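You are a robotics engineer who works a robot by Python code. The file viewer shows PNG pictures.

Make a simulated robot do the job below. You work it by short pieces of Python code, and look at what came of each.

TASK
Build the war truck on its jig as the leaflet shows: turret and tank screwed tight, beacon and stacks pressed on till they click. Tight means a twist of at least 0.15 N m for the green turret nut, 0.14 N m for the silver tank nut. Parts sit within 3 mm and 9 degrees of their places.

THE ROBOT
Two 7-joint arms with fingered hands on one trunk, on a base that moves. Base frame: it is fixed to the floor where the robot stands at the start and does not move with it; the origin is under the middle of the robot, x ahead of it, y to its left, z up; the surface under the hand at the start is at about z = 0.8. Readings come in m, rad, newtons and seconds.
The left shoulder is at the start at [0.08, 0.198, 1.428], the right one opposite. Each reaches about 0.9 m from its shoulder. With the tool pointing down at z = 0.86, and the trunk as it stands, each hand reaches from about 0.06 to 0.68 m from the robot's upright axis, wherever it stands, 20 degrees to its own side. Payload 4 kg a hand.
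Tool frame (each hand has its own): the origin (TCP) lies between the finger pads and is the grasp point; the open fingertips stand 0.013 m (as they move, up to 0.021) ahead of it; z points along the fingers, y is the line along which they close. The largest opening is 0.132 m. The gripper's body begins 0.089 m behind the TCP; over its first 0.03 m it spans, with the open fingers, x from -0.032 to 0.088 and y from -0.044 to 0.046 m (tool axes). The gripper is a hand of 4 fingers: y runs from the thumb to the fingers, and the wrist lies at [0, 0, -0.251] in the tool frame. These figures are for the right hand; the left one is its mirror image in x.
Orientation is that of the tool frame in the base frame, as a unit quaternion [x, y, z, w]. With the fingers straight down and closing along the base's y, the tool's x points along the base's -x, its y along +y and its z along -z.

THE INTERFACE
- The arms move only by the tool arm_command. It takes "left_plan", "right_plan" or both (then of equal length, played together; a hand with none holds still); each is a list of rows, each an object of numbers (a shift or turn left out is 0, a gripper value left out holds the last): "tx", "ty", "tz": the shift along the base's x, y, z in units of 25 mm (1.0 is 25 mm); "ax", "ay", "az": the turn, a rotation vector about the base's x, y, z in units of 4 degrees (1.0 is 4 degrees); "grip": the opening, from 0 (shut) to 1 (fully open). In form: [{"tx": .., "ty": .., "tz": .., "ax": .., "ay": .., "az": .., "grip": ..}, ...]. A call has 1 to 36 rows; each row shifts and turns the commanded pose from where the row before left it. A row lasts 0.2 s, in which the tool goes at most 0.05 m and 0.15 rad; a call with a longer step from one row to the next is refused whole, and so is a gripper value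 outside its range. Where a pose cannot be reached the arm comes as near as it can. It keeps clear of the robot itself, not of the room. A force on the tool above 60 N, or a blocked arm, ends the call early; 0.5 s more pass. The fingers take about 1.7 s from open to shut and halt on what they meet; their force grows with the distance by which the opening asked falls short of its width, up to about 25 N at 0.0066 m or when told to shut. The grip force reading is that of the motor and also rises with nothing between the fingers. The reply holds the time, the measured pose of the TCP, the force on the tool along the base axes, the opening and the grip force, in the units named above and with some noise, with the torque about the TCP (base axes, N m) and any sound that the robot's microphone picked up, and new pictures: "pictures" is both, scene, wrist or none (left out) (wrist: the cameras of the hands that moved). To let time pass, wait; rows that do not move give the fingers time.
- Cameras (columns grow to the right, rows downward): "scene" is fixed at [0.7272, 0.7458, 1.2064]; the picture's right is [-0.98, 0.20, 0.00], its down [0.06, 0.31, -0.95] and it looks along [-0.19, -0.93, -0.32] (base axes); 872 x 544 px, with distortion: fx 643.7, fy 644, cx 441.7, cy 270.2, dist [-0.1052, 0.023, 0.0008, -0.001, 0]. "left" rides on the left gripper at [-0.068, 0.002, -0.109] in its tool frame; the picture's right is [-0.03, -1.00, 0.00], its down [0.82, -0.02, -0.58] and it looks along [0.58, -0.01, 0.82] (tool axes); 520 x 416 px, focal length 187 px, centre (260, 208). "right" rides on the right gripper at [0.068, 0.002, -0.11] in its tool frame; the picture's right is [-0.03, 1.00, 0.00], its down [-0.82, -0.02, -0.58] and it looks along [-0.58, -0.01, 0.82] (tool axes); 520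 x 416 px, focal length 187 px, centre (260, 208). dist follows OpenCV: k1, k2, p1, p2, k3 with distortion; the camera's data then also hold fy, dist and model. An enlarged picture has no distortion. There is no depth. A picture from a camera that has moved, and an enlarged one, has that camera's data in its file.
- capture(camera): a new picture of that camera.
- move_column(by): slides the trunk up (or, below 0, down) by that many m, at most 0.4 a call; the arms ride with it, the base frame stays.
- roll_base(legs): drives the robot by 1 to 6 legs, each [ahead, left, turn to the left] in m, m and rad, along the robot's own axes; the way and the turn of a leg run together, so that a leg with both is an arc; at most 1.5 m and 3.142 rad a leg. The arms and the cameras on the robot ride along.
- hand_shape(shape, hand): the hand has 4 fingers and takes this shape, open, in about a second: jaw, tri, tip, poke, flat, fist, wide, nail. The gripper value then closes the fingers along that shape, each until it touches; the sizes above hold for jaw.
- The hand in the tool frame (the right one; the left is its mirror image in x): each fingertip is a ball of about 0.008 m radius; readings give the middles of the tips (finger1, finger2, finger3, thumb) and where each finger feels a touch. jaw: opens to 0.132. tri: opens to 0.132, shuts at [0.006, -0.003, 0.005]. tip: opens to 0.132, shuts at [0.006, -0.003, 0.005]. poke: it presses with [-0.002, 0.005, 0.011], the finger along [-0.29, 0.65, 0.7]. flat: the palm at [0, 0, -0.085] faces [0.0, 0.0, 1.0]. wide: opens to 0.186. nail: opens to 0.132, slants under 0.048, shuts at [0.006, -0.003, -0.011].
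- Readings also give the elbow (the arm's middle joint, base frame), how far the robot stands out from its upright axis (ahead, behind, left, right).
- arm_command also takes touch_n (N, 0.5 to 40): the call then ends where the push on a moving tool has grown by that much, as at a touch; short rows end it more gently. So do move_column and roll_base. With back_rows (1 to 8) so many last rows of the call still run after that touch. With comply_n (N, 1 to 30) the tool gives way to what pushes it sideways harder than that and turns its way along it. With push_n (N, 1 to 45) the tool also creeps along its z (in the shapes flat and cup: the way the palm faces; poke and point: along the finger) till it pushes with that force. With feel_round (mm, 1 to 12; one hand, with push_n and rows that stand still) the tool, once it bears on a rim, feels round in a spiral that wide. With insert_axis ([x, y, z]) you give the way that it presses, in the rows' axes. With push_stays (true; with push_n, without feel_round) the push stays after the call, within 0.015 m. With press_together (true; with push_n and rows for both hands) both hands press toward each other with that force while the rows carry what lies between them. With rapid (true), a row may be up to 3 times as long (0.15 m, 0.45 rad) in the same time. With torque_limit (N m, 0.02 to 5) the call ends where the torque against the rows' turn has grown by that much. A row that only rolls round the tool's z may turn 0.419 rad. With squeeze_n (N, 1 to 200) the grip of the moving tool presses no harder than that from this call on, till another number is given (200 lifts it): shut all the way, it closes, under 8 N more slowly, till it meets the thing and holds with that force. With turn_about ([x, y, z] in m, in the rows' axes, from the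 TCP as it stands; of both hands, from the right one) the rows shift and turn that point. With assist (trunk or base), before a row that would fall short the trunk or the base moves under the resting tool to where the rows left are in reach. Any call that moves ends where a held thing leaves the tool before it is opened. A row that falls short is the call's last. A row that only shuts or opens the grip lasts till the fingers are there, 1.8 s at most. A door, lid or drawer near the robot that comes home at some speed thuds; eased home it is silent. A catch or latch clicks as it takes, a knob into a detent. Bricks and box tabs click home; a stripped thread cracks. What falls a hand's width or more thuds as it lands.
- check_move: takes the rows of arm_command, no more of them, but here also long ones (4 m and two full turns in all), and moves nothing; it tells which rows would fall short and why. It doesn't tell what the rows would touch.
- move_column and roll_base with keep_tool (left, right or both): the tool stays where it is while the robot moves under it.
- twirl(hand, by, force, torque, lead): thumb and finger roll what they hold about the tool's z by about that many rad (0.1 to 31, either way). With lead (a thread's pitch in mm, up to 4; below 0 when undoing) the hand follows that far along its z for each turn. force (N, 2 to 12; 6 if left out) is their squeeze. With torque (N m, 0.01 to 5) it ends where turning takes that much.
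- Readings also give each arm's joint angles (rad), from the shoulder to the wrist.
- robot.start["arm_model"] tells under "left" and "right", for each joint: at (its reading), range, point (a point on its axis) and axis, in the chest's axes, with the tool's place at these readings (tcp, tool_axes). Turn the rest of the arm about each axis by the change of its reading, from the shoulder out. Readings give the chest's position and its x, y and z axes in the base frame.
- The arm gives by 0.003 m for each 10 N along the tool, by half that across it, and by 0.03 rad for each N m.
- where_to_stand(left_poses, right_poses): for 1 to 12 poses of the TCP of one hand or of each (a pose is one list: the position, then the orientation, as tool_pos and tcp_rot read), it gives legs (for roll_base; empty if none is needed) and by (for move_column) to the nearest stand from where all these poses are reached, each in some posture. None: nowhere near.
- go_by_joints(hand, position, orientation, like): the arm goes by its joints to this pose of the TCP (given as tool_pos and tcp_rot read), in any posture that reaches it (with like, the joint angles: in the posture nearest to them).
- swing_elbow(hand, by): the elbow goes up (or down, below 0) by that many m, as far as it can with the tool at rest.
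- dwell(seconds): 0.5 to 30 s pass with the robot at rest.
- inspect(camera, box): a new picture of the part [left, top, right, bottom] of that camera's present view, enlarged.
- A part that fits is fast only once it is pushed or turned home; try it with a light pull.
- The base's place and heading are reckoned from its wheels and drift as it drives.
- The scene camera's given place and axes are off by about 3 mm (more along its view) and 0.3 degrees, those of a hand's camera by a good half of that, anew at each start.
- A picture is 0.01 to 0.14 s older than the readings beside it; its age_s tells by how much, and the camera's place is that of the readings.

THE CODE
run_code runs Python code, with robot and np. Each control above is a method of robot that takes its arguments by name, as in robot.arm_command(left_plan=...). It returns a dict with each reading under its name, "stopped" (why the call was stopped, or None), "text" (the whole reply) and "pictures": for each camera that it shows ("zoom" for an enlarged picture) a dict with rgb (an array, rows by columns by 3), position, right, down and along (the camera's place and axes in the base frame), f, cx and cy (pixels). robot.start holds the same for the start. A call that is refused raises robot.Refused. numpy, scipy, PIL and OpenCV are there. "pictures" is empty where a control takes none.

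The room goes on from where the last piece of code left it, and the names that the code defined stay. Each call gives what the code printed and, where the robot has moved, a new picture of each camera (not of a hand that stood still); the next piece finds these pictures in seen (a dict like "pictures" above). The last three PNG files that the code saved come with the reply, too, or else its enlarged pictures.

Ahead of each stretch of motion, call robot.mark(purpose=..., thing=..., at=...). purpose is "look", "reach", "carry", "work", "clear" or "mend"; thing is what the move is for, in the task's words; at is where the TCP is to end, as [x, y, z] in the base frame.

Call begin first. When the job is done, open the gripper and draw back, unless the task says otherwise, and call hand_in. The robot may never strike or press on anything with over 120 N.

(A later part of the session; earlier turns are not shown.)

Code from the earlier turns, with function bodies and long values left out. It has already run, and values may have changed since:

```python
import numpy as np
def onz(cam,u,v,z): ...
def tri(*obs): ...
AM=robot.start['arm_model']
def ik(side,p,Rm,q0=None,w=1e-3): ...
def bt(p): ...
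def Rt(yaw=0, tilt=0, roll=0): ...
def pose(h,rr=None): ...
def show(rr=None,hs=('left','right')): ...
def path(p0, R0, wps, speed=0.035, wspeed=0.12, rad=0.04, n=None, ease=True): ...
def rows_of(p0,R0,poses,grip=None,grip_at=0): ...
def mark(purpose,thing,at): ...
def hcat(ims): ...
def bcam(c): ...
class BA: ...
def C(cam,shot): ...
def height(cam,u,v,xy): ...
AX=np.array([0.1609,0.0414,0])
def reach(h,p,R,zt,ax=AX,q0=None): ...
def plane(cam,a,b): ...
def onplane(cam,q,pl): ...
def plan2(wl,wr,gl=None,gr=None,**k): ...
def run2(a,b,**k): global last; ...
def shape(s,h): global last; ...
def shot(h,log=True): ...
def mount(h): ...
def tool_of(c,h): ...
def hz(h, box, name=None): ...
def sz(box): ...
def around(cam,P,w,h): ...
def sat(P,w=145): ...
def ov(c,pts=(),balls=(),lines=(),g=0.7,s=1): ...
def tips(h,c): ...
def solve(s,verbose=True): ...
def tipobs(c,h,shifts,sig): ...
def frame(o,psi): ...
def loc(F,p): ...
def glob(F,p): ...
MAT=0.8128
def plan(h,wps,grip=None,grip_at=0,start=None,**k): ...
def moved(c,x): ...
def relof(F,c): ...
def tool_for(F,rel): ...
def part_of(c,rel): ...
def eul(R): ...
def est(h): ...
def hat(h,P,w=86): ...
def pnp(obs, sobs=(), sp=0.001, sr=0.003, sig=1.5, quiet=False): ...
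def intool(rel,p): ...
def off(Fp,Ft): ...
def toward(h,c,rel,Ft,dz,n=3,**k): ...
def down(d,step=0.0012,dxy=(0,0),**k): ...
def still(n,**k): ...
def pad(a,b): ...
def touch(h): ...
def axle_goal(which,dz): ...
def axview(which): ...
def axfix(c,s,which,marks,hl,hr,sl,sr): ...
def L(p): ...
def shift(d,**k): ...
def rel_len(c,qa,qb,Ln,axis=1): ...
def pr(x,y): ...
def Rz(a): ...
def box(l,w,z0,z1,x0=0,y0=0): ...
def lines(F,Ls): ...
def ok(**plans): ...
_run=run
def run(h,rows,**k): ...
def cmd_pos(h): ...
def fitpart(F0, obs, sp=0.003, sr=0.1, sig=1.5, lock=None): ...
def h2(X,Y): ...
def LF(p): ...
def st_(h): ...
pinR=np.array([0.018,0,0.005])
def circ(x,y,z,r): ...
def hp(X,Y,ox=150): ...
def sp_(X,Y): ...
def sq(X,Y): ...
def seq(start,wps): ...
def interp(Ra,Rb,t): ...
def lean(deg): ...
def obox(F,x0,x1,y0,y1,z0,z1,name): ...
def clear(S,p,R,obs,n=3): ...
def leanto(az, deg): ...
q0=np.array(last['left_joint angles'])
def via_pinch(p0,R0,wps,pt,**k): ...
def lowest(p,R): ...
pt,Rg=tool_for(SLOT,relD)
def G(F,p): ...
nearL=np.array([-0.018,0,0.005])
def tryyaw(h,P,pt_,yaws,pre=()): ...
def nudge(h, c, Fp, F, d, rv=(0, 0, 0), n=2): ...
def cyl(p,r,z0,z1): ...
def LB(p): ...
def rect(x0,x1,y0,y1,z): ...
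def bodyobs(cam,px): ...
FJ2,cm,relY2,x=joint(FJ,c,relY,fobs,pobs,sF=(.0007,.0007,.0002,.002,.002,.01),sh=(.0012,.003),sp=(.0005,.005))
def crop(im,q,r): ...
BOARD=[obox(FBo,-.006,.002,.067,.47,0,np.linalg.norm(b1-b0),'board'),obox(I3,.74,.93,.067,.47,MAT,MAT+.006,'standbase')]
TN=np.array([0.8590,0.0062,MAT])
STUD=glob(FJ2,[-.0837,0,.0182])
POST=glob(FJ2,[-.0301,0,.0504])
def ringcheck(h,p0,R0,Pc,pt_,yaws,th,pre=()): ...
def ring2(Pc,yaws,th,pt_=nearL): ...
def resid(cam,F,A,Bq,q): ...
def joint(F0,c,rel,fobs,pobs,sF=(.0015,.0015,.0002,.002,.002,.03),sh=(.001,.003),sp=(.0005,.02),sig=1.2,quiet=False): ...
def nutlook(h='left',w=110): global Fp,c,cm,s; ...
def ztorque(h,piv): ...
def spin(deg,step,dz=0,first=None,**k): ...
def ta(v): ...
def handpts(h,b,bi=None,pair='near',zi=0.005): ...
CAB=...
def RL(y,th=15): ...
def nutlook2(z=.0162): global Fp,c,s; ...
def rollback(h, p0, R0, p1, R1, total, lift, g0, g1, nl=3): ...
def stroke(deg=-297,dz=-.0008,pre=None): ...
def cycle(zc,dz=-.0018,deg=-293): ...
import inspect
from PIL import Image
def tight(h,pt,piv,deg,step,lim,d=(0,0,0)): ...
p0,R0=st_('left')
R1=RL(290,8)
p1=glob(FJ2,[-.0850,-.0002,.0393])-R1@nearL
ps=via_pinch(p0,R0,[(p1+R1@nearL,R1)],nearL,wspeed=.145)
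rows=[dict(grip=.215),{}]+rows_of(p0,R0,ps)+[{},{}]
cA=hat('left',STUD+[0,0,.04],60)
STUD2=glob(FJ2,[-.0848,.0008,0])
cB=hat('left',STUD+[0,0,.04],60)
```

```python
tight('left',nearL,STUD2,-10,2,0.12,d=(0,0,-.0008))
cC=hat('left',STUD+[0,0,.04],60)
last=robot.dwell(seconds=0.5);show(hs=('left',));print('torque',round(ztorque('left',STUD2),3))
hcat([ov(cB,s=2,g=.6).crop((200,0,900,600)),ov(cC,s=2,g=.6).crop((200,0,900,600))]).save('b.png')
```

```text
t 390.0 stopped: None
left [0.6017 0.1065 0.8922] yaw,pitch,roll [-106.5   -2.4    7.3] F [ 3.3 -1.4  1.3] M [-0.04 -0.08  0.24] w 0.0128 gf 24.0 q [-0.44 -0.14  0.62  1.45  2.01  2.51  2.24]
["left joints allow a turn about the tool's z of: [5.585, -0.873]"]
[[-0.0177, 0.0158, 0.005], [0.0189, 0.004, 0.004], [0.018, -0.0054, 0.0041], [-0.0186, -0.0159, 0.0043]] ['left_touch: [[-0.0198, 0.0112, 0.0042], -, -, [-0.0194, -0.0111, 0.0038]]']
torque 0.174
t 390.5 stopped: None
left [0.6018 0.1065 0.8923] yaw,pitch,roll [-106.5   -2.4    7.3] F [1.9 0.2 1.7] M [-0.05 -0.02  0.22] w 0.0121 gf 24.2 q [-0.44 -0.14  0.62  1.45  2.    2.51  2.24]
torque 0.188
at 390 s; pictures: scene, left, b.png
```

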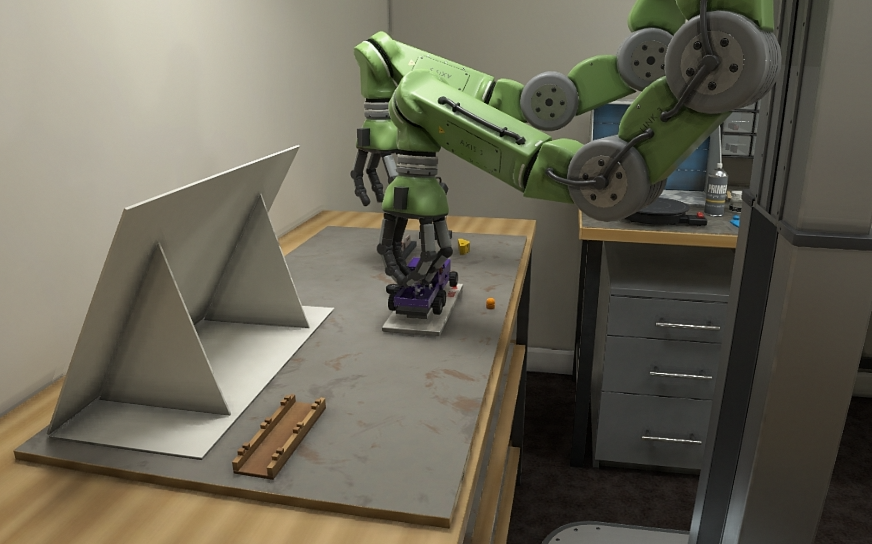

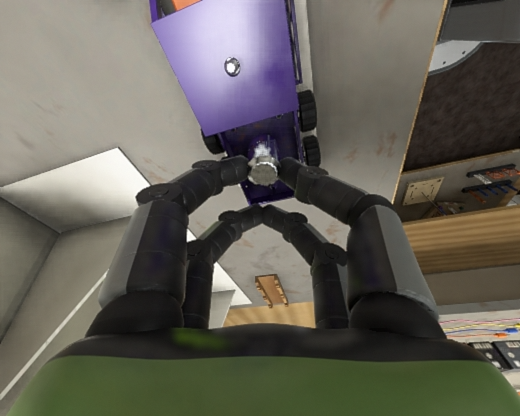

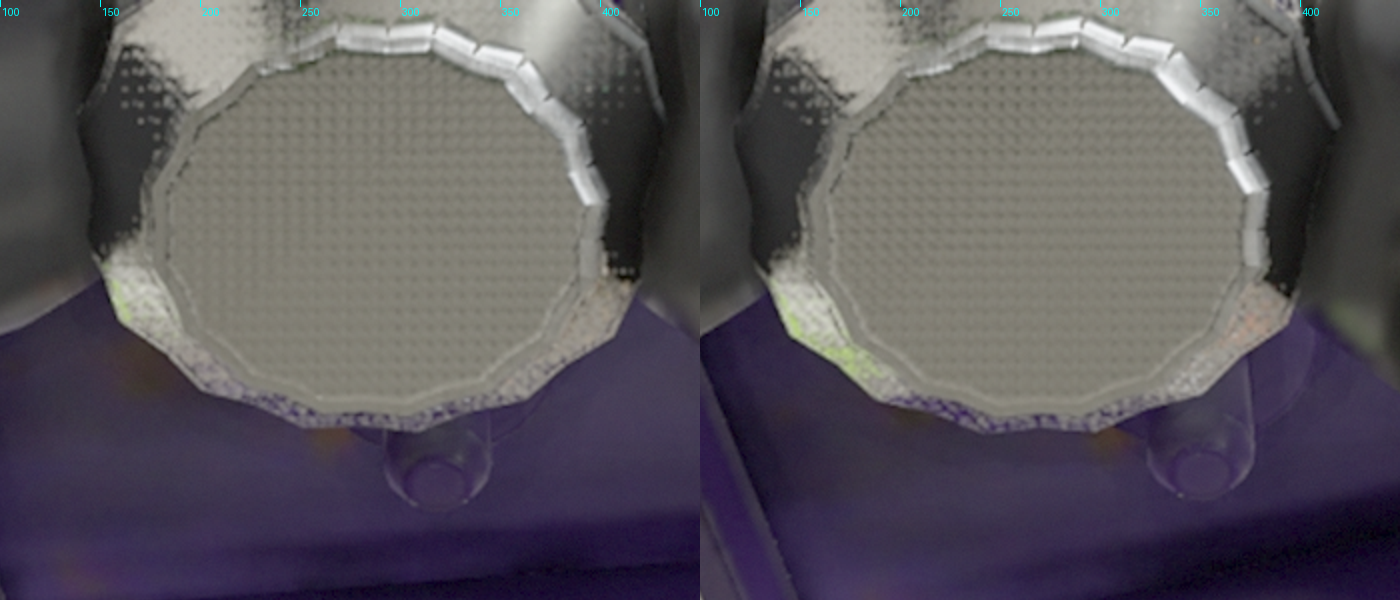

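```python
print(TN, AX, bt(last['chest position']) if 'chest position' in last else list(last.keys()))
for o in BOARD: print(o)
c=hat('right',np.array([TN[0],TN[1],MAT+.008]),40)
TNM=None
Image.fromarray(np.array(ov(c,s=2,pts=[np.array([TN[0],TN[1],MAT+z]) for z in(0,.01,.0125,.0185)]))).save('a.png')
```

```text
[0.859  0.0062 0.8128] [0.1609 0.0414 0.    ] [0.1655 0.0386 1.3688]
((array([0.9421, 0.    , 0.8057]), array([[ 0.8623,  0.    , -0.5063],
       [-0.    ,  1.    ,  0.    ],
       [ 0.5063,  0.    ,  0.8623]])), array([-0.006,  0.067,  0.   ]), array([0.002, 0.47 , 0.307]), 'board')
((array([0., 0., 0.]), array([[1., 0., 0.],
       [0., 1., 0.],
       [0., 0., 1.]])), array([0.74  , 0.067 , 0.8128]), array([0.93  , 0.47  , 0.8188]), 'standbase')
at 390 s; pictures: a.png
```

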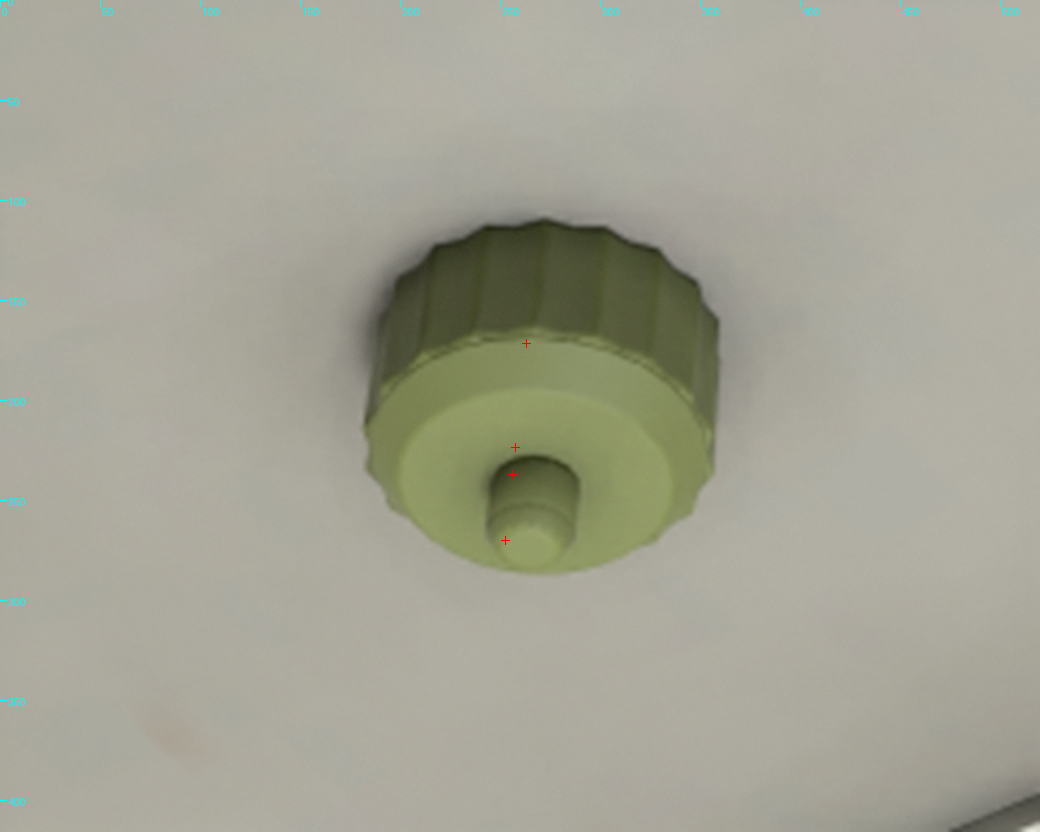

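```python
TN=onz(c,(530/2,545/2),MAT+.0185) if False else TN
pt=onz(c,np.array([536,478])/2,MAT+.0128);print(pt)
TN=np.array([pt[0],pt[1],MAT])
q0=np.array(last['right_joint angles'])
for az in (205,215,225,240):
  for th in (10,15,20,25):
    R=leanto(az,th);p=TN+[0,0,.0102]-R@pinR
    o=[]
    for zt in (1.369,1.32,1.27,1.22):
        q,e,pts=reach('right',p,R,zt,q0=q0);o.append((round(float(np.max(np.abs(e)))*1000,1) if np.ndim(e) else round(e*1000,1),round(float(q[3]),2)))
    S=handpts('right',.027)+[(np.array([0,0,z]),.05) for z in (-.2,-.23,-.26,-.29)]
    print(az,th,o,clear(S,p,R,BOARD,1)[0][:2])
Image.fromarray(np.zeros((8,8,3),np.uint8)).save('t.png')
```

```text
Traceback (most recent call last):
  File "code214", line 2, in <module>
    pt=onz(c,np.array([536,478])/2,MAT+.0128);print(pt)
TypeError: onz() missing 1 required positional argument: 'z'
at 390 s; pictures: none, as the robot has not moved
```

```python
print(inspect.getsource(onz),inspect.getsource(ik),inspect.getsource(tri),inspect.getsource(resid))
pt=onz(c,536/2,478/2,MAT+.0128);print(pt)
TN=np.array([pt[0],pt[1],MAT])
q0=np.array(last['right_joint angles'])
for az in (205,215,225,240):
  for th in (10,15,20,25):
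    R=leanto(az,th);p=TN+[0,0,.0102]-R@pinR
    o=[]
    for zt in (1.369,1.32,1.27,1.22):
        q,e,pts=reach('right',p,R,zt,q0=q0);o.append((round(float(np.max(np.abs(e)))*1000,1),round(float(q[3]),2)))
    S=handpts('right',.027)+[(np.array([0,0,z]),.05) for z in (-.2,-.23,-.26,-.29)]
    print(az,th,o,clear(S,p,R,BOARD,1)[0][:2])
Image.fromarray(np.zeros((8,8,3),np.uint8)).save('t.png')
```

```text
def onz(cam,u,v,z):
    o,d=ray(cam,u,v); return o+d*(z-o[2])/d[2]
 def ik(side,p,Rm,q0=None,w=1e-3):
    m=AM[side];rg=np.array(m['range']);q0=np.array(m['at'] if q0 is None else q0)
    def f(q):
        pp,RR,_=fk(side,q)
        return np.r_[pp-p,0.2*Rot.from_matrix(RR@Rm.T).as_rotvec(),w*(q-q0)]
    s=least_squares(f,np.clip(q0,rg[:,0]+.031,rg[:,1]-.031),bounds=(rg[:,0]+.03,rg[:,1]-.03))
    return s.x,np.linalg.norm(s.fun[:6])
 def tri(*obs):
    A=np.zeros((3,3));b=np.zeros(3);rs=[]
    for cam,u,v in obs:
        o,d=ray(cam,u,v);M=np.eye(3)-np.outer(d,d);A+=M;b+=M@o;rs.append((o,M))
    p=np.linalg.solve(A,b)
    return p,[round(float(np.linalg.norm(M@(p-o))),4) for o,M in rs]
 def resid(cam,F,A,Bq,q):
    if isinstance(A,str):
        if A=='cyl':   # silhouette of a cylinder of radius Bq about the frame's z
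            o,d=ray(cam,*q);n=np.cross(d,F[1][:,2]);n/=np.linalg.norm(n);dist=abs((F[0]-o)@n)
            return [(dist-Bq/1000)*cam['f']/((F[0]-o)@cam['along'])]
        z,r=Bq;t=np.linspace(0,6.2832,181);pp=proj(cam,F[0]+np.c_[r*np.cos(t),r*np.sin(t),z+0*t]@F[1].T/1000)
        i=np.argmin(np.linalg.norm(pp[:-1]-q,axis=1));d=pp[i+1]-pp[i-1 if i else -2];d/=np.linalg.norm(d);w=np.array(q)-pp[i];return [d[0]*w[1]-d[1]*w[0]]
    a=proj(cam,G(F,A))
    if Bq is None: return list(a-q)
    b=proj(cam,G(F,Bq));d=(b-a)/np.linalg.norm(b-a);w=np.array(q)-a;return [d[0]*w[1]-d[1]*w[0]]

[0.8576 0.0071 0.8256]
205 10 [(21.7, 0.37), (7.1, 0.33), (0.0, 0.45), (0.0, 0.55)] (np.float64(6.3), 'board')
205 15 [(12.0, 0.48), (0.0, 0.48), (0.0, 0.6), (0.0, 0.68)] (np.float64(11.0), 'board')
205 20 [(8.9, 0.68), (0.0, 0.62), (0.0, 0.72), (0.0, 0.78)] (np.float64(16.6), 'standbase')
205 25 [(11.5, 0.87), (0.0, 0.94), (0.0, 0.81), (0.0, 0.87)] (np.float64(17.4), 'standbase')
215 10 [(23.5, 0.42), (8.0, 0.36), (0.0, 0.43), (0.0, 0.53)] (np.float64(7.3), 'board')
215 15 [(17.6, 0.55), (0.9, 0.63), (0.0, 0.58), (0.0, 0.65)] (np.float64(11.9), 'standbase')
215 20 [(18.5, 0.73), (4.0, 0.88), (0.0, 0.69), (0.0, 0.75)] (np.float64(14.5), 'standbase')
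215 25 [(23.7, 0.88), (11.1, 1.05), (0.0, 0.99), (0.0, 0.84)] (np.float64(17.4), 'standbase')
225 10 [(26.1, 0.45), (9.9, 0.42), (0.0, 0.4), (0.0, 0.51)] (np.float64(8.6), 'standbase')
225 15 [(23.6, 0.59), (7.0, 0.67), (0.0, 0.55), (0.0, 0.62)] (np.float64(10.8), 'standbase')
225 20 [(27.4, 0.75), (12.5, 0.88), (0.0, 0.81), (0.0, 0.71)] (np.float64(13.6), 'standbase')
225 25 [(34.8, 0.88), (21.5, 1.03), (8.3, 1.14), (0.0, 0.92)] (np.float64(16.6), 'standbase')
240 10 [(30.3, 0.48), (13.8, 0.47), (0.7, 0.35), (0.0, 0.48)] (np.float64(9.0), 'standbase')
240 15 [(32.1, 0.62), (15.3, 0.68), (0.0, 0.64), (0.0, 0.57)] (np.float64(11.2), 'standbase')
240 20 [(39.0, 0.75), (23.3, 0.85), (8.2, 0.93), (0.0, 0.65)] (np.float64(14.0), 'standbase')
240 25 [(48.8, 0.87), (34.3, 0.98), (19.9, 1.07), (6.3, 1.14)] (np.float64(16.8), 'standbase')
at 390 s; pictures: t.png
```

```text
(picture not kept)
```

```python
pL,RL0=st_('left');pR,RR0=st_('right')
Rg=leanto(210,16)
WL=np.array([0.66,0.30,1.035])
psL=path(pL,RL0,[(pL+[0,0,.04],RL0),(WL,Rt(258))],rad=.025)
psR=path(pR,RR0,[(np.array([0.805,-0.06,0.965]),Rg)],n=len(psL))
rowsL=[dict(grip=.225),{}]+rows_of(pL,RL0,psL);rowsR=[{},{}]+rows_of(pR,RR0,psR)
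print(len(rowsL),ok(left_plan=rowsL,right_plan=rowsR))
print([float(clear(handpts('left',.0235),p,R,CAB+BOARD,1)[0][0]) for p,R in psL])
SR=handpts('right',.027)+[(np.array([0,0,z]),.05) for z in (-.2,-.23,-.26,-.29)]
print([float(clear(SR,p,R,CAB+BOARD,1)[0][0]) for p,R in psR],[clear(SR,psR[-1][0]-[0,0,d],Rg,BOARD,1)[0][0] for d in (0,.05,.1)])
# later poses with the low trunk
for y in (180,120,60,0,-60,-100):
    R=Rz(y)@Rt(0,16);p=POST*[1,1,0]+[0,0,.905]-R@pinR
    q,e,pts=reach('right',p,R,1.27,q0=q0*[1,1,1,1,1,1,0]+[0,0,0,0,0,0,-.4+np.radians(y-60)]);print(y,round(e*1000,1),q.round(2),pts[3].round(2))
Image.fromarray(np.zeros((8,8,3),np.uint8)).save('t.png')
```

```text
12 True
[14.1, 28.2, 56.9, 76.5, 98.8, 91.0, 78.3, 66.3, 59.1, 56.5]
[122.6, 124.6, 127.3, 127.6, 130.5, 120.2, 103.4, 86.9, 75.4, 70.6] [np.float64(70.6), np.float64(83.3), np.float64(90.3)]
180 169.2 [-0.22 -0.05  1.63  0.11  2.05  2.83  2.97] [ 0.39 -0.12  1.14]
120 0.0 [-0.36 -0.36  1.53  0.75  2.4   2.58 -1.1 ] [ 0.34 -0.12  1.08]
60 0.0 [-0.41 -0.25  0.94  1.52  2.24  2.62 -0.06] [ 0.32 -0.12  1.  ]
0 0.0 [-0.56 -0.09  0.66  1.73  1.71  2.83  0.77] [ 0.33 -0.1   0.98]
-60 136.7 [-0.86 -0.94  1.63  0.99  2.04  1.7  -2.97] [ 0.24 -0.16  1.06]
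-100 66.8 [-0.66 -0.07  1.63  0.06  2.04  2.28 -2.97] [ 0.36 -0.06  1.14]
at 390 s; pictures: scene, t.png
```

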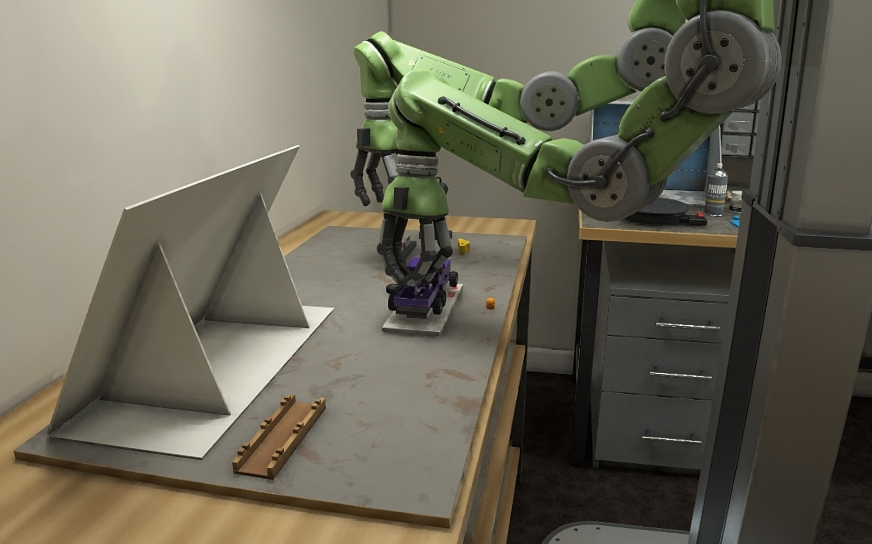

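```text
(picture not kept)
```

```python
for zt in (1.27,1.31):
  for th in (16,0):
    for y in (220,180,120,60,0,-60,-100):
        R=Rz(y)@Rt(0,th);p=POST*[1,1,0]+[0,0,.905]-R@(pinR if th else np.array([0,0,.005]))
        q,e,pts=reach('right',p,R,zt,q0=np.array([-.4,-.2,.9,1.4,2.1,2.6,-.1-np.radians(y-60)]));print(zt,th,y,round(e*1000,1),q.round(2),pts[3].round(2))
print(AM['right']['range'])
Image.fromarray(np.zeros((8,8,3),np.uint8)).save('t.png')
```

```text
1.27 16 220 4.5 [-0.51 -0.1   1.63  0.23  1.88  2.76 -2.97] [ 0.37 -0.08  1.13]
1.27 16 180 0.0 [-0.43 -0.15  1.61  0.34  2.01  2.83 -2.36] [ 0.37 -0.09  1.12]
1.27 16 120 0.0 [-0.36 -0.27  1.31  0.99  2.19  2.83 -1.29] [ 0.35 -0.11  1.05]
1.27 16 60 0.0 [-0.41 -0.24  0.92  1.54  2.23  2.64 -0.07] [ 0.33 -0.12  1.  ]
1.27 16 0 0.0 [-0.56 -0.28  0.98  1.51  1.94  2.58  1.  ] [ 0.32 -0.11  1.  ]
1.27 16 -60 0.0 [-0.62 -0.29  1.32  0.99  1.63  2.76  1.89] [ 0.33 -0.09  1.05]
1.27 16 -100 0.0 [-0.58 -0.22  1.54  0.54  1.65  2.83  2.54] [ 0.35 -0.08  1.1 ]
1.27 0 220 0.0 [-0.49 -0.31  1.36  0.97  1.95  2.75 -2.97] [ 0.34 -0.1   1.06]
1.27 0 180 0.0 [-0.49 -0.28  1.31  1.03  1.89  2.82 -2.34] [ 0.34 -0.1   1.05]
1.27 0 120 0.0 [-0.49 -0.28  1.31  1.03  1.89  2.82 -1.29] [ 0.34 -0.1   1.05]
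1.27 0 60 0.0 [-0.49 -0.28  1.3   1.03  1.89  2.82 -0.24] [ 0.34 -0.1   1.05]
1.27 0 0 0.0 [-0.49 -0.28  1.3   1.03  1.89  2.82  0.8 ] [ 0.34 -0.1   1.05]
1.27 0 -60 0.0 [-0.49 -0.28  1.3   1.03  1.89  2.82  1.85] [ 0.34 -0.1   1.05]
1.27 0 -100 0.0 [-0.49 -0.28  1.31  1.03  1.89  2.82  2.55] [ 0.34 -0.1   1.05]
1.31 16 220 0.0 [-0.51 -0.14  1.44  0.45  1.89  2.75 -2.97] [ 0.37 -0.08  1.14]
1.31 16 180 0.0 [-0.43 -0.15  1.37  0.58  2.01  2.83 -2.36] [ 0.37 -0.09  1.12]
1.31 16 120 0.0 [-0.36 -0.17  0.99  1.2   2.21  2.81 -1.27] [ 0.35 -0.11  1.06]
1.31 16 60 0.0 [-0.41 -0.22  0.78  1.58  2.37  2.45  0.06] [ 0.31 -0.12  1.02]
1.31 16 0 0.0 [-0.56 -0.26  0.83  1.55  2.07  2.41  1.15] [ 0.31 -0.11  1.03]
1.31 16 -60 0.0 [-0.62 -0.23  1.08  1.15  1.7   2.68  1.97] [ 0.33 -0.09  1.06]
1.31 16 -100 0.0 [-0.58 -0.19  1.29  0.75  1.67  2.81  2.57] [ 0.35 -0.08  1.1 ]
1.31 0 220 0.0 [-0.49 -0.21  1.04  1.19  1.96  2.74 -2.96] [ 0.34 -0.1   1.06]
1.31 0 180 0.0 [-0.49 -0.21  1.04  1.19  1.96  2.74 -2.27] [ 0.34 -0.1   1.06]
1.31 0 120 0.0 [-0.49 -0.21  1.04  1.19  1.96  2.74 -1.22] [ 0.34 -0.1   1.06]
1.31 0 60 0.0 [-0.49 -0.21  1.04  1.19  1.96  2.74 -0.17] [ 0.34 -0.1   1.06]
1.31 0 0 0.0 [-0.49 -0.21  1.04  1.19  1.96  2.74  0.88] [ 0.34 -0.1   1.06]
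1.31 0 -60 0.0 [-0.49 -0.21  1.04  1.19  1.96  2.74  1.92] [ 0.34 -0.1   1.06]
1.31 0 -100 0.0 [-0.49 -0.21  1.04  1.19  1.96  2.74  2.62] [ 0.34 -0.1   1.06]
[[-1.8675, 1.8675], [-1.15192, 2.16421], [-0.45379, 1.65806], [0.03491, 2.56563], [-2.86234, 2.86234], [-2.86234, 2.86234], [-3.00197, 3.00197]]
at 390 s; pictures: t.png
```

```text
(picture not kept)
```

```python
mark('clear','tank nut',WL)
run2(rowsL,rowsR)
mark('reach','turret nut',TN+[0,0,.01])
last=robot.move_column(by=-0.085);show();print(last['chest position'])
c=hat('right',TN+[0,0,.008],60);s=sat(glob(FJ2,[-.04,0,.02]),110)
hcat([ov(c,s=2,pts=[TN+[0,0,z] for z in(0,.01,.0128,.0185)]),ov(s,s=1)]).save('a.png')
```

```text
t 394.8 stopped: None
left [0.6575 0.3001 1.0369] yaw,pitch,roll [-102.5   -0.1    0.3] F [-0.1  0.1  0.2] M [ 0.03  0.02 -0.01] w 0.0298 gf 0.1 q [ 0.14 -0.22  1.4   0.89  1.82  2.88  1.46]
right [ 0.8054 -0.0616  0.9644] yaw,pitch,roll [ 31.2 -14.1   8.1] F [ 0.9 -1.  -0.6] M [-0.03 -0.    0.01] w 0.0383 gf 0.0 q [-0.12  0.34  0.51  1.11  2.54  2.08  0.49]
["left joints allow a turn about the tool's z of: [4.712, -1.396]", "right joints allow a turn about the tool's z of: [2.443, -3.491]"]
t 396.4 stopped: None
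left [0.6573 0.3007 0.9516] yaw,pitch,roll [-102.5   -0.1    0.2] F [-0.2 -0.1  0.1] M [0.01 0.01 0.02] w 0.0298 gf 0.1 q [ 0.14 -0.22  1.4   0.89  1.84  2.87  1.47]
right [ 0.8046 -0.0614  0.8806] yaw,pitch,roll [ 31.2 -14.1   8.1] F [ 0.5  0.7 -1.8] M [ 0.01  0.01 -0.02] w 0.0383 gf 0.0 q [-0.12  0.34  0.5   1.11  2.54  2.08  0.49]
[0.1679, -0.027, 1.2861]
at 396 s; pictures: scene, right, left, a.png
```

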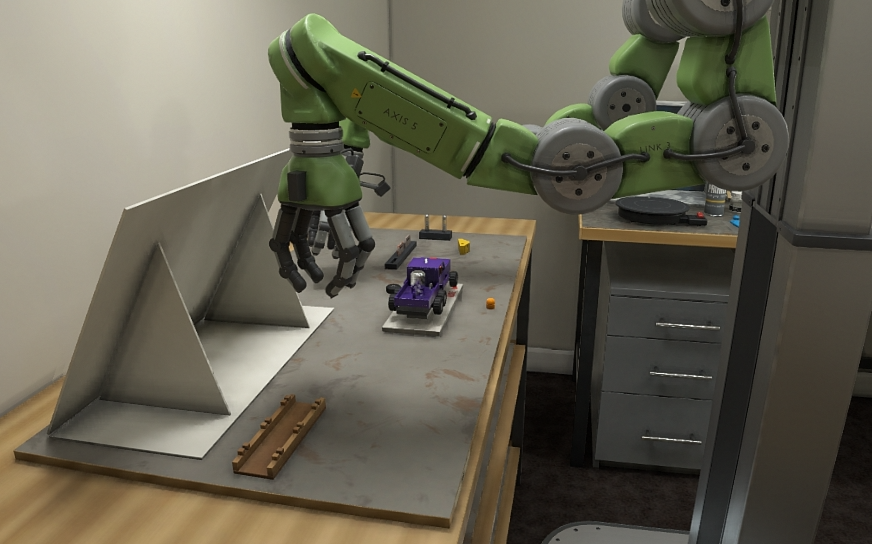

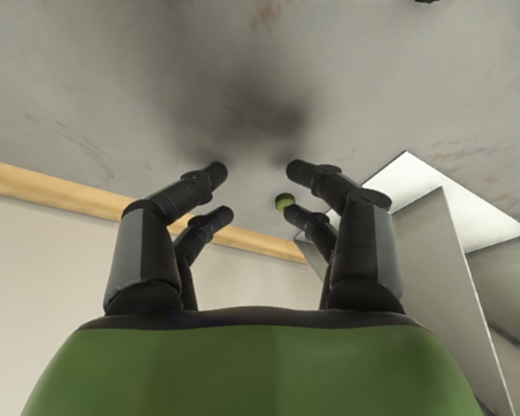

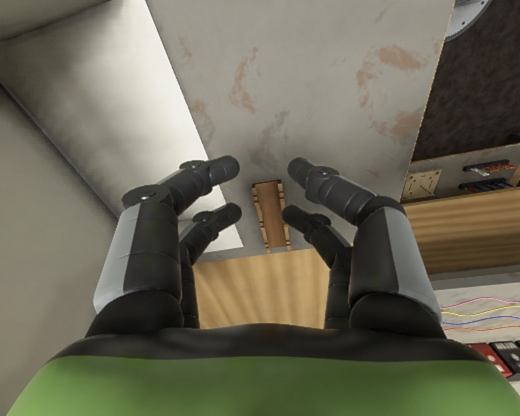

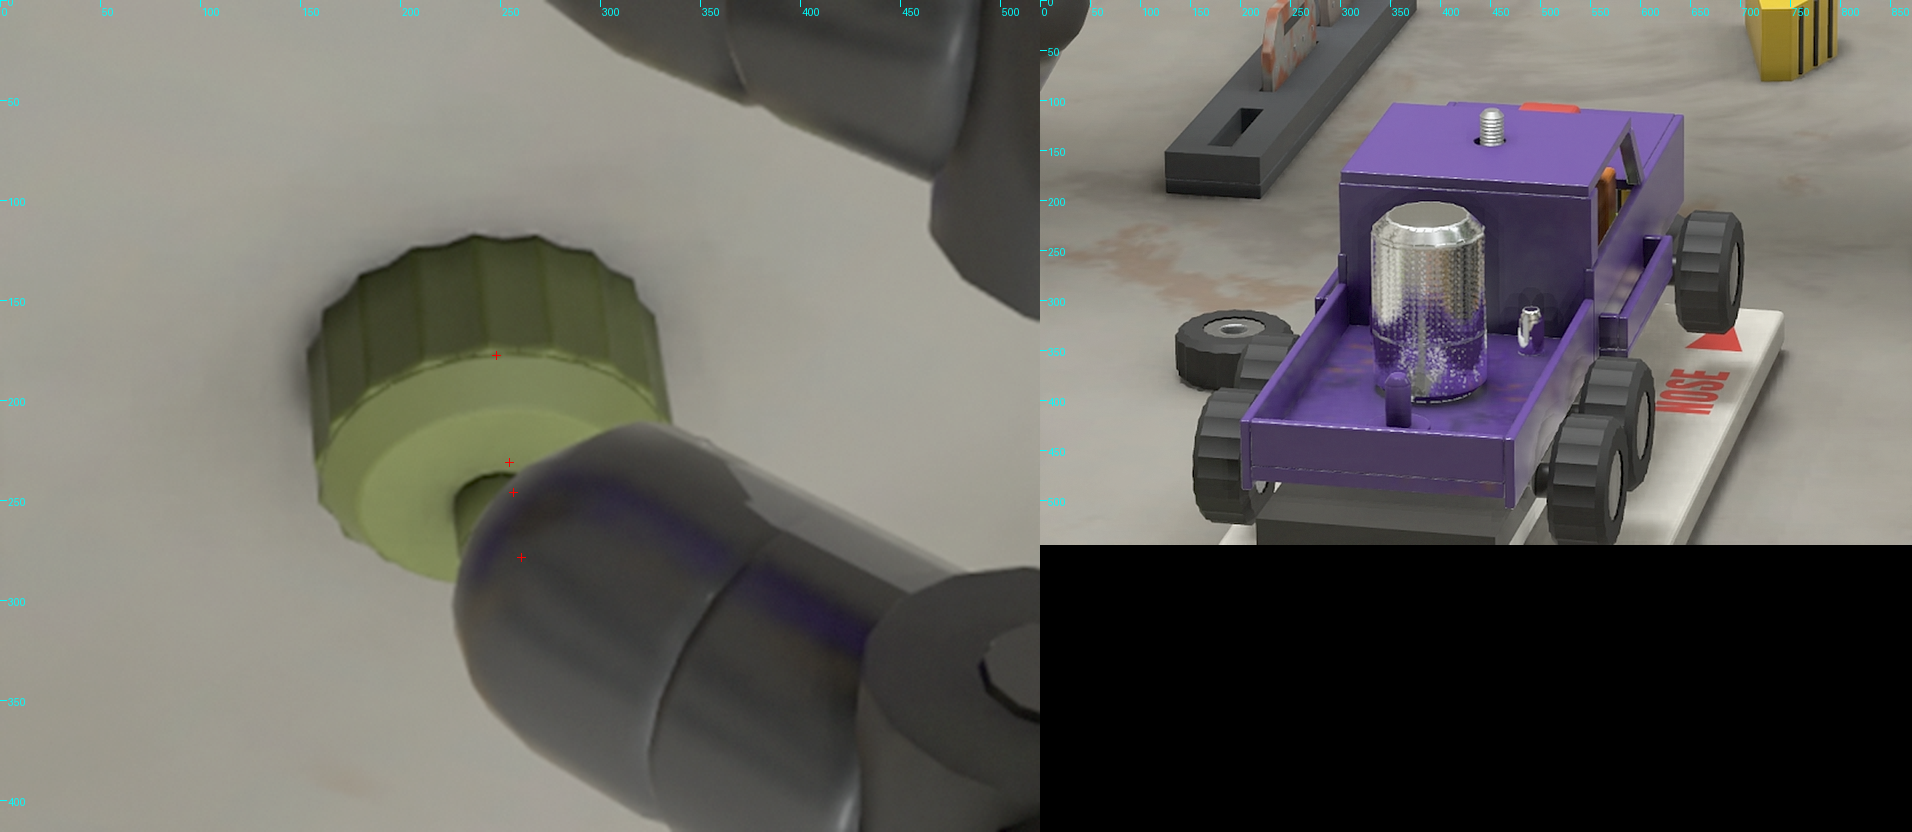

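```python
pR,RR0=st_('right')
ph=TN+[-.001,0,.021]-Rg@pinR
ps=path(pR,RR0,[(ph+[0,0,.022],Rg),(ph,Rg)],speed=.02,rad=.015)
print([clear(SR,p,R,BOARD,1)[0][0] for p,R in ps])
run('right',rows_of(pR,RR0,ps)+[{},{}]);touch('right')
TNM=circ(0,0,0,.01325)+circ(0,0,.010,.01325)+circ(0,0,.0128,.010)+circ(0,0,.0185,.003)
c=hat('right',TN+[0,0,.012],120);Fn=(TN,np.eye(3))
ov(c,s=2,lines=lines(Fn,TNM),balls=[(t,.008) for t in tips('right',c)]).save('a.png')
print('pinch',(c['tp']+c['tR']@pinR-TN)*1000)
```

```text
[np.float64(90.7), np.float64(78.2), np.float64(60.8), np.float64(43.5), np.float64(26.1), np.float64(10.7), np.float64(11.5), np.float64(12.1)]
t 399.1 stopped: None
right [0.8703 0.0165 0.8431] yaw,pitch,roll [ 30.6 -13.5   8.3] F [-0.1 -0.9 -0.4] M [-0.01 -0.01 -0.01] w 0.0383 gf 0.0 q [-0.24  0.78  0.16  0.71  2.72  1.66  0.79]
["right joints allow a turn about the tool's z of: [2.094, -3.84]"]
[[0.0179, 0.0275, 0.0053], [-0.0178, 0.0282, 0.0052], [-0.0174, -0.0285, 0.0053], [0.0186, -0.0286, 0.0066]] []
pinch [-0.988   1.4741 20.6788]
at 399 s; pictures: scene, right, a.png
```

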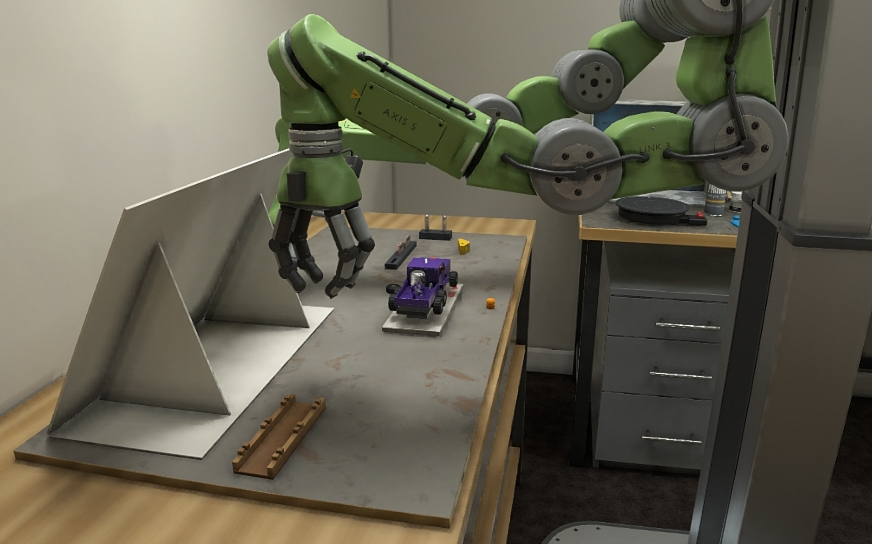

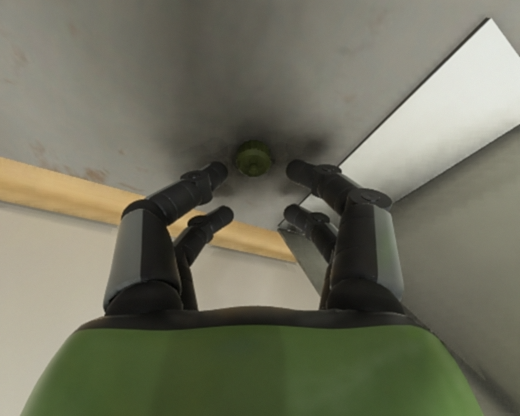

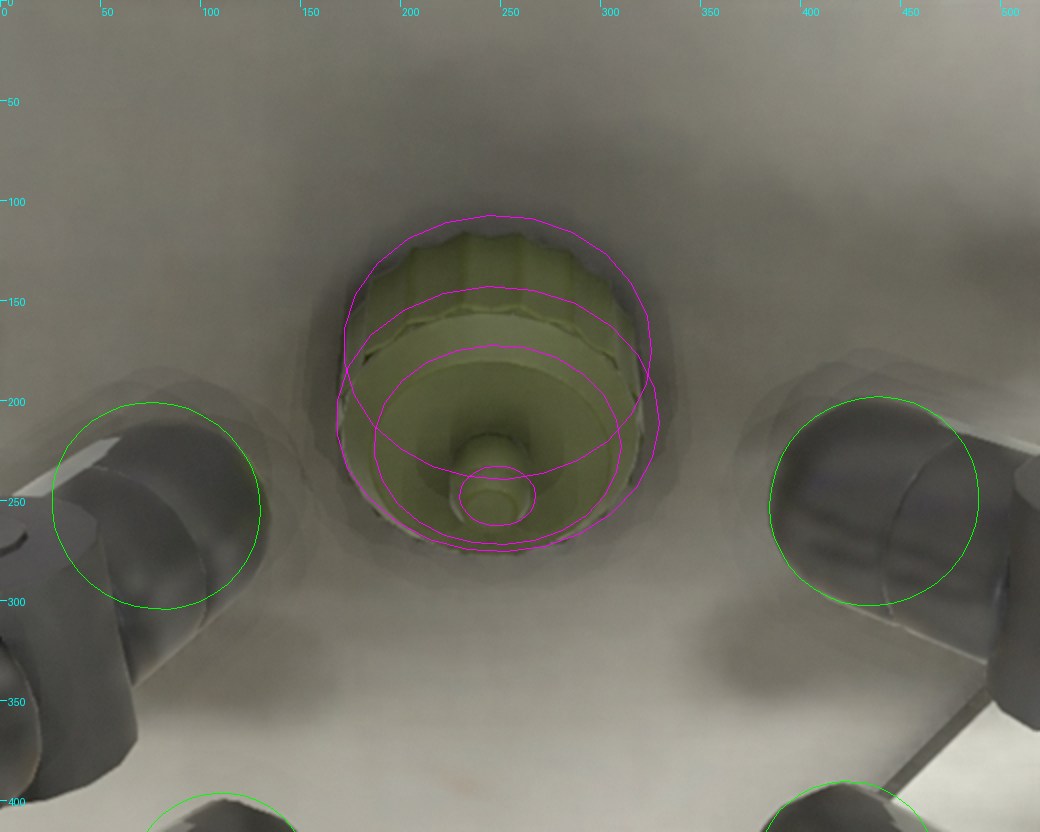

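```python
rows=down(.007,.0035,dxy=(.0015,-.0014))+down(.0055,.0011)
run('right',rows,touch_n=2.0);touch('right')
c=hat('right',TN+[0,0,.012],120)
ov(c,s=2,g=.6,lines=lines(Fn,TNM),balls=[(t,.008) for t in tips('right',c)]).save('a.png')
print('pinch',(c['tp']+c['tR']@pinR-TN)*1000,(cmd_pos('right')+c['tR']@pinR-TN)*1000)
```

```text
t 401.4 stopped: stopped in row 7 (right hand): the force on the tool changed by as much as was asked; the commanded pose now lies on the row's line, as far along as the tool got
right [0.8719 0.0147 0.8322] yaw,pitch,roll [ 30.6 -13.5   8.3] F [-0.2  0.   0.8] M [-0.02  0.    0.01] w 0.0397 gf 0.0 q [-0.23  0.81  0.13  0.68  2.75  1.61  0.8 ]
["right joints allow a turn about the tool's z of: [2.094, -3.84]", "stopped in row 7 (right hand): the force on the tool changed by as much as was asked; the commanded pose now lies on the row's line, as far along as the tool got"]
[[0.0179, 0.0275, 0.0053], [-0.0178, 0.0282, 0.0052], [-0.0174, -0.0285, 0.0053], [0.0193, -0.0282, 0.005]] ['right_touch: [[0.0227, 0.0264, 0.0145], -, -, -]']
pinch [ 0.7491 -0.1488  9.7109] [ 0.6468 -1.3432 10.3846]
at 401 s; pictures: scene, right, a.png
```

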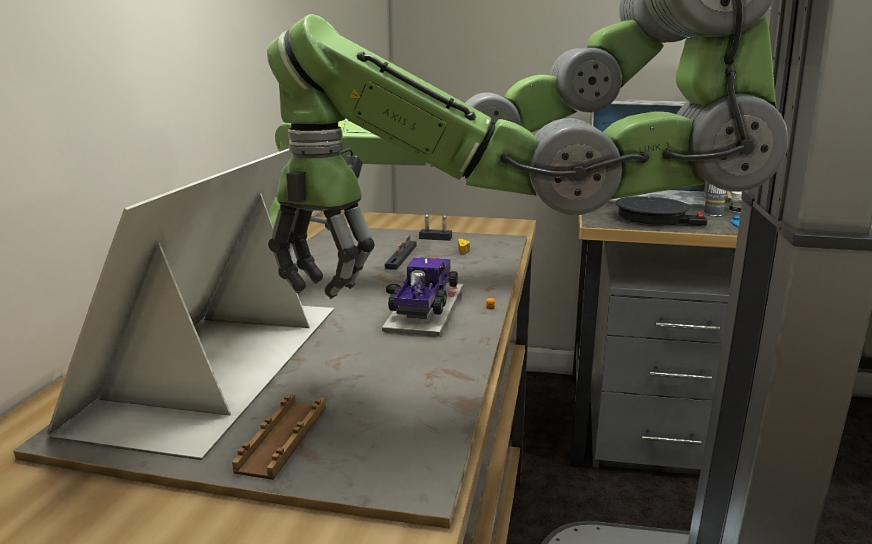

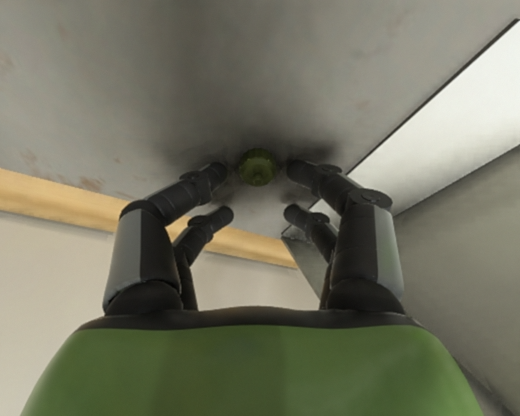

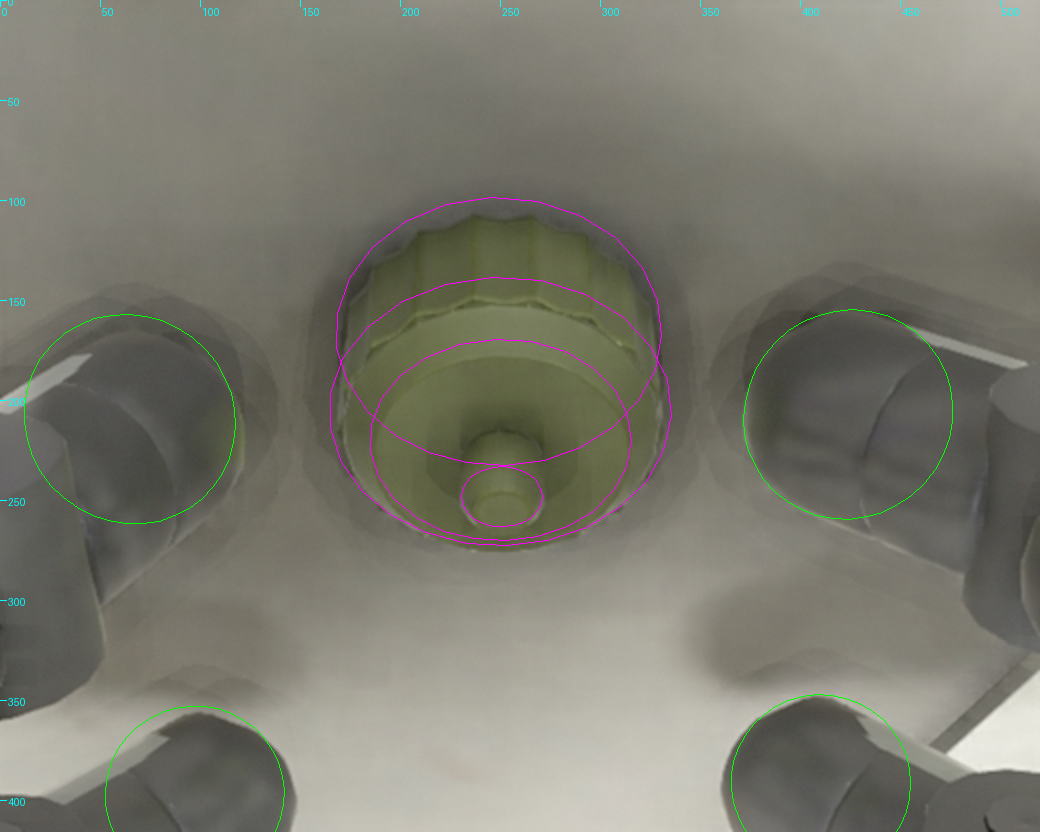

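```python
_run('right',[dict(grip=0.0),{},{}],squeeze_n=9);touch('right')
c=hat('right',TN+[0,0,.012],100)
ov(c,s=2,g=.6,lines=lines(Fn,TNM),balls=[(t,.008) for t in tips('right',c)]).save('a.png')
print('pinch',(c['tp']+c['tR']@pinR-TN)*1000,(cmd_pos('right')+c['tR']@pinR-TN)*1000)
```

```text
t 403.1 stopped: None
right [0.8715 0.0121 0.8324] yaw,pitch,roll [ 30.6 -13.5   8.3] F [-0.1  0.2  0.5] M [-0.05 -0.02 -0.04] w 0.0142 gf 6.5 q [-0.23  0.8   0.13  0.69  2.74  1.61  0.8 ]
["right joints allow a turn about the tool's z of: [2.094, -3.84]"]
[[0.018, 0.0213, 0.005], [-0.0185, 0.0069, 0.0061], [-0.0183, -0.0071, 0.0057], [0.018, -0.0192, 0.005]] ['right_touch: [[0.0182, 0.0134, 0.0048], -, -, [0.0207, -0.017, 0.0104]]']
pinch [ 0.4645 -1.9068  9.8663] [ 0.3833 -1.5276 10.0114]
at 403 s; pictures: scene, right, a.png
```

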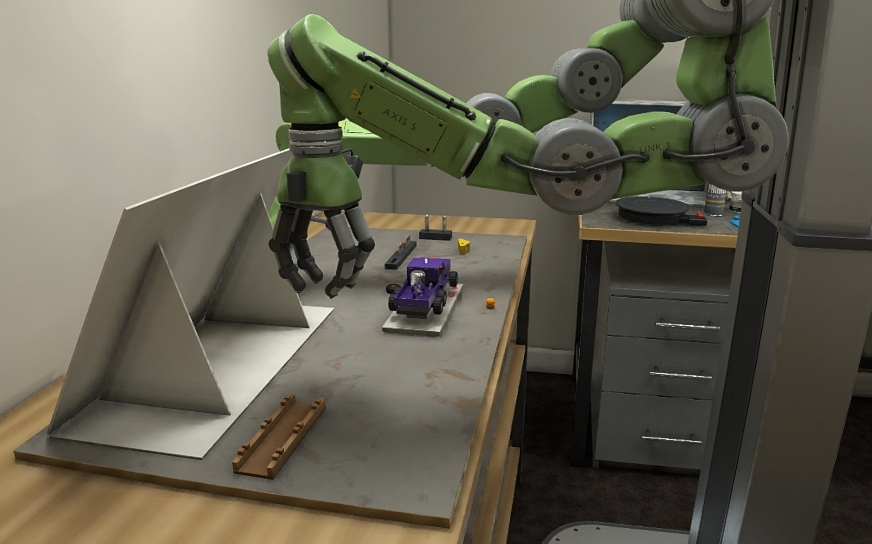

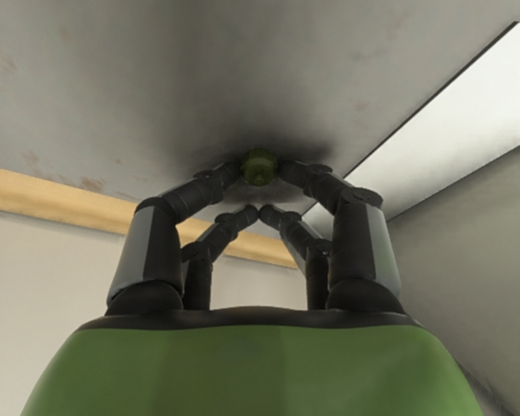

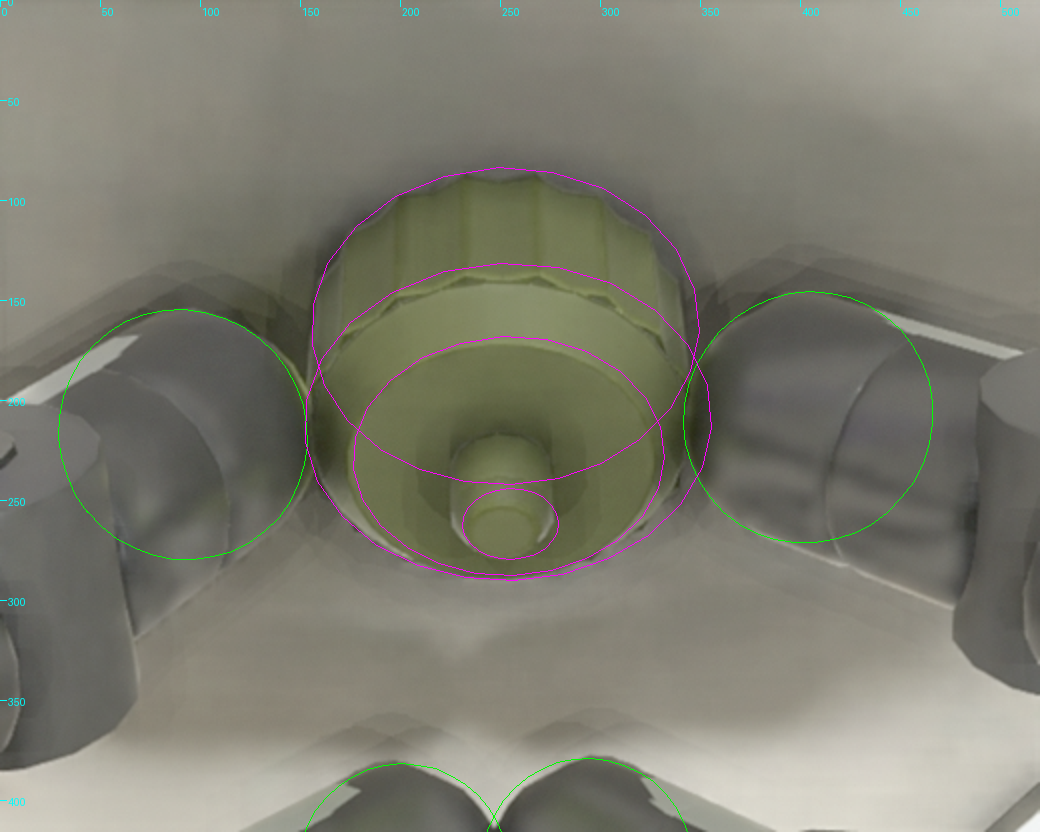

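```python
cTN0=c
mark('carry','turret nut',POST*[1,1,0]+[0,0,.905])
pR,RR0=st_('right')
ps=path(pR,RR0,[(pR+[0,0,.022],RR0),(np.array([0.795,-0.035,.856]),RR0)],speed=.018,rad=.015)
print([clear(SR,p,R,BOARD,1)[0][0] for p,R in ps],[clear(SR,ps[-1][0]+[0,0,d],RR0,BOARD,1)[0][0] for d in (.04,.085)])
run('right',rows_of(pR,RR0,ps));touch('right')
tp,tR=pose('right');c=hat('right',tp+tR@cTN0['tR'].T@(TN+[0,0,.012]-cTN0['tp']),100)
hcat([ov(cTN0,s=2,g=.6).crop((200,100,800,700)),ov(c,s=2,g=.6).crop((200,100,800,700))]).save('a.png')
```

```text
[np.float64(14.3), np.float64(13.8), np.float64(21.3), np.float64(33.1), np.float64(45.4), np.float64(53.1), np.float64(58.8), np.float64(63.2), np.float64(65.1)] [np.float64(73.7), np.float64(61.0)]
t 405.5 stopped: None
right [ 0.7947 -0.0352  0.8558] yaw,pitch,roll [ 30.6 -13.5   8.3] F [-0.3 -0.5  0. ] M [0.02 0.01 0.03] w 0.0138 gf 4.2 q [-0.17  0.33  0.45  1.12  2.57  2.01  0.58]
["right joints allow a turn about the tool's z of: [2.443, -3.665]"]
[[0.0176, 0.0195, 0.0048], [-0.0178, 0.0056, 0.0047], [-0.018, -0.0065, 0.0039], [0.0176, -0.0192, 0.0045]] ['right_touch: [[0.0188, 0.0141, 0.0054], -, -, [0.0176, -0.0131, 0.0055]]']
at 406 s; pictures: scene, right, a.png
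```

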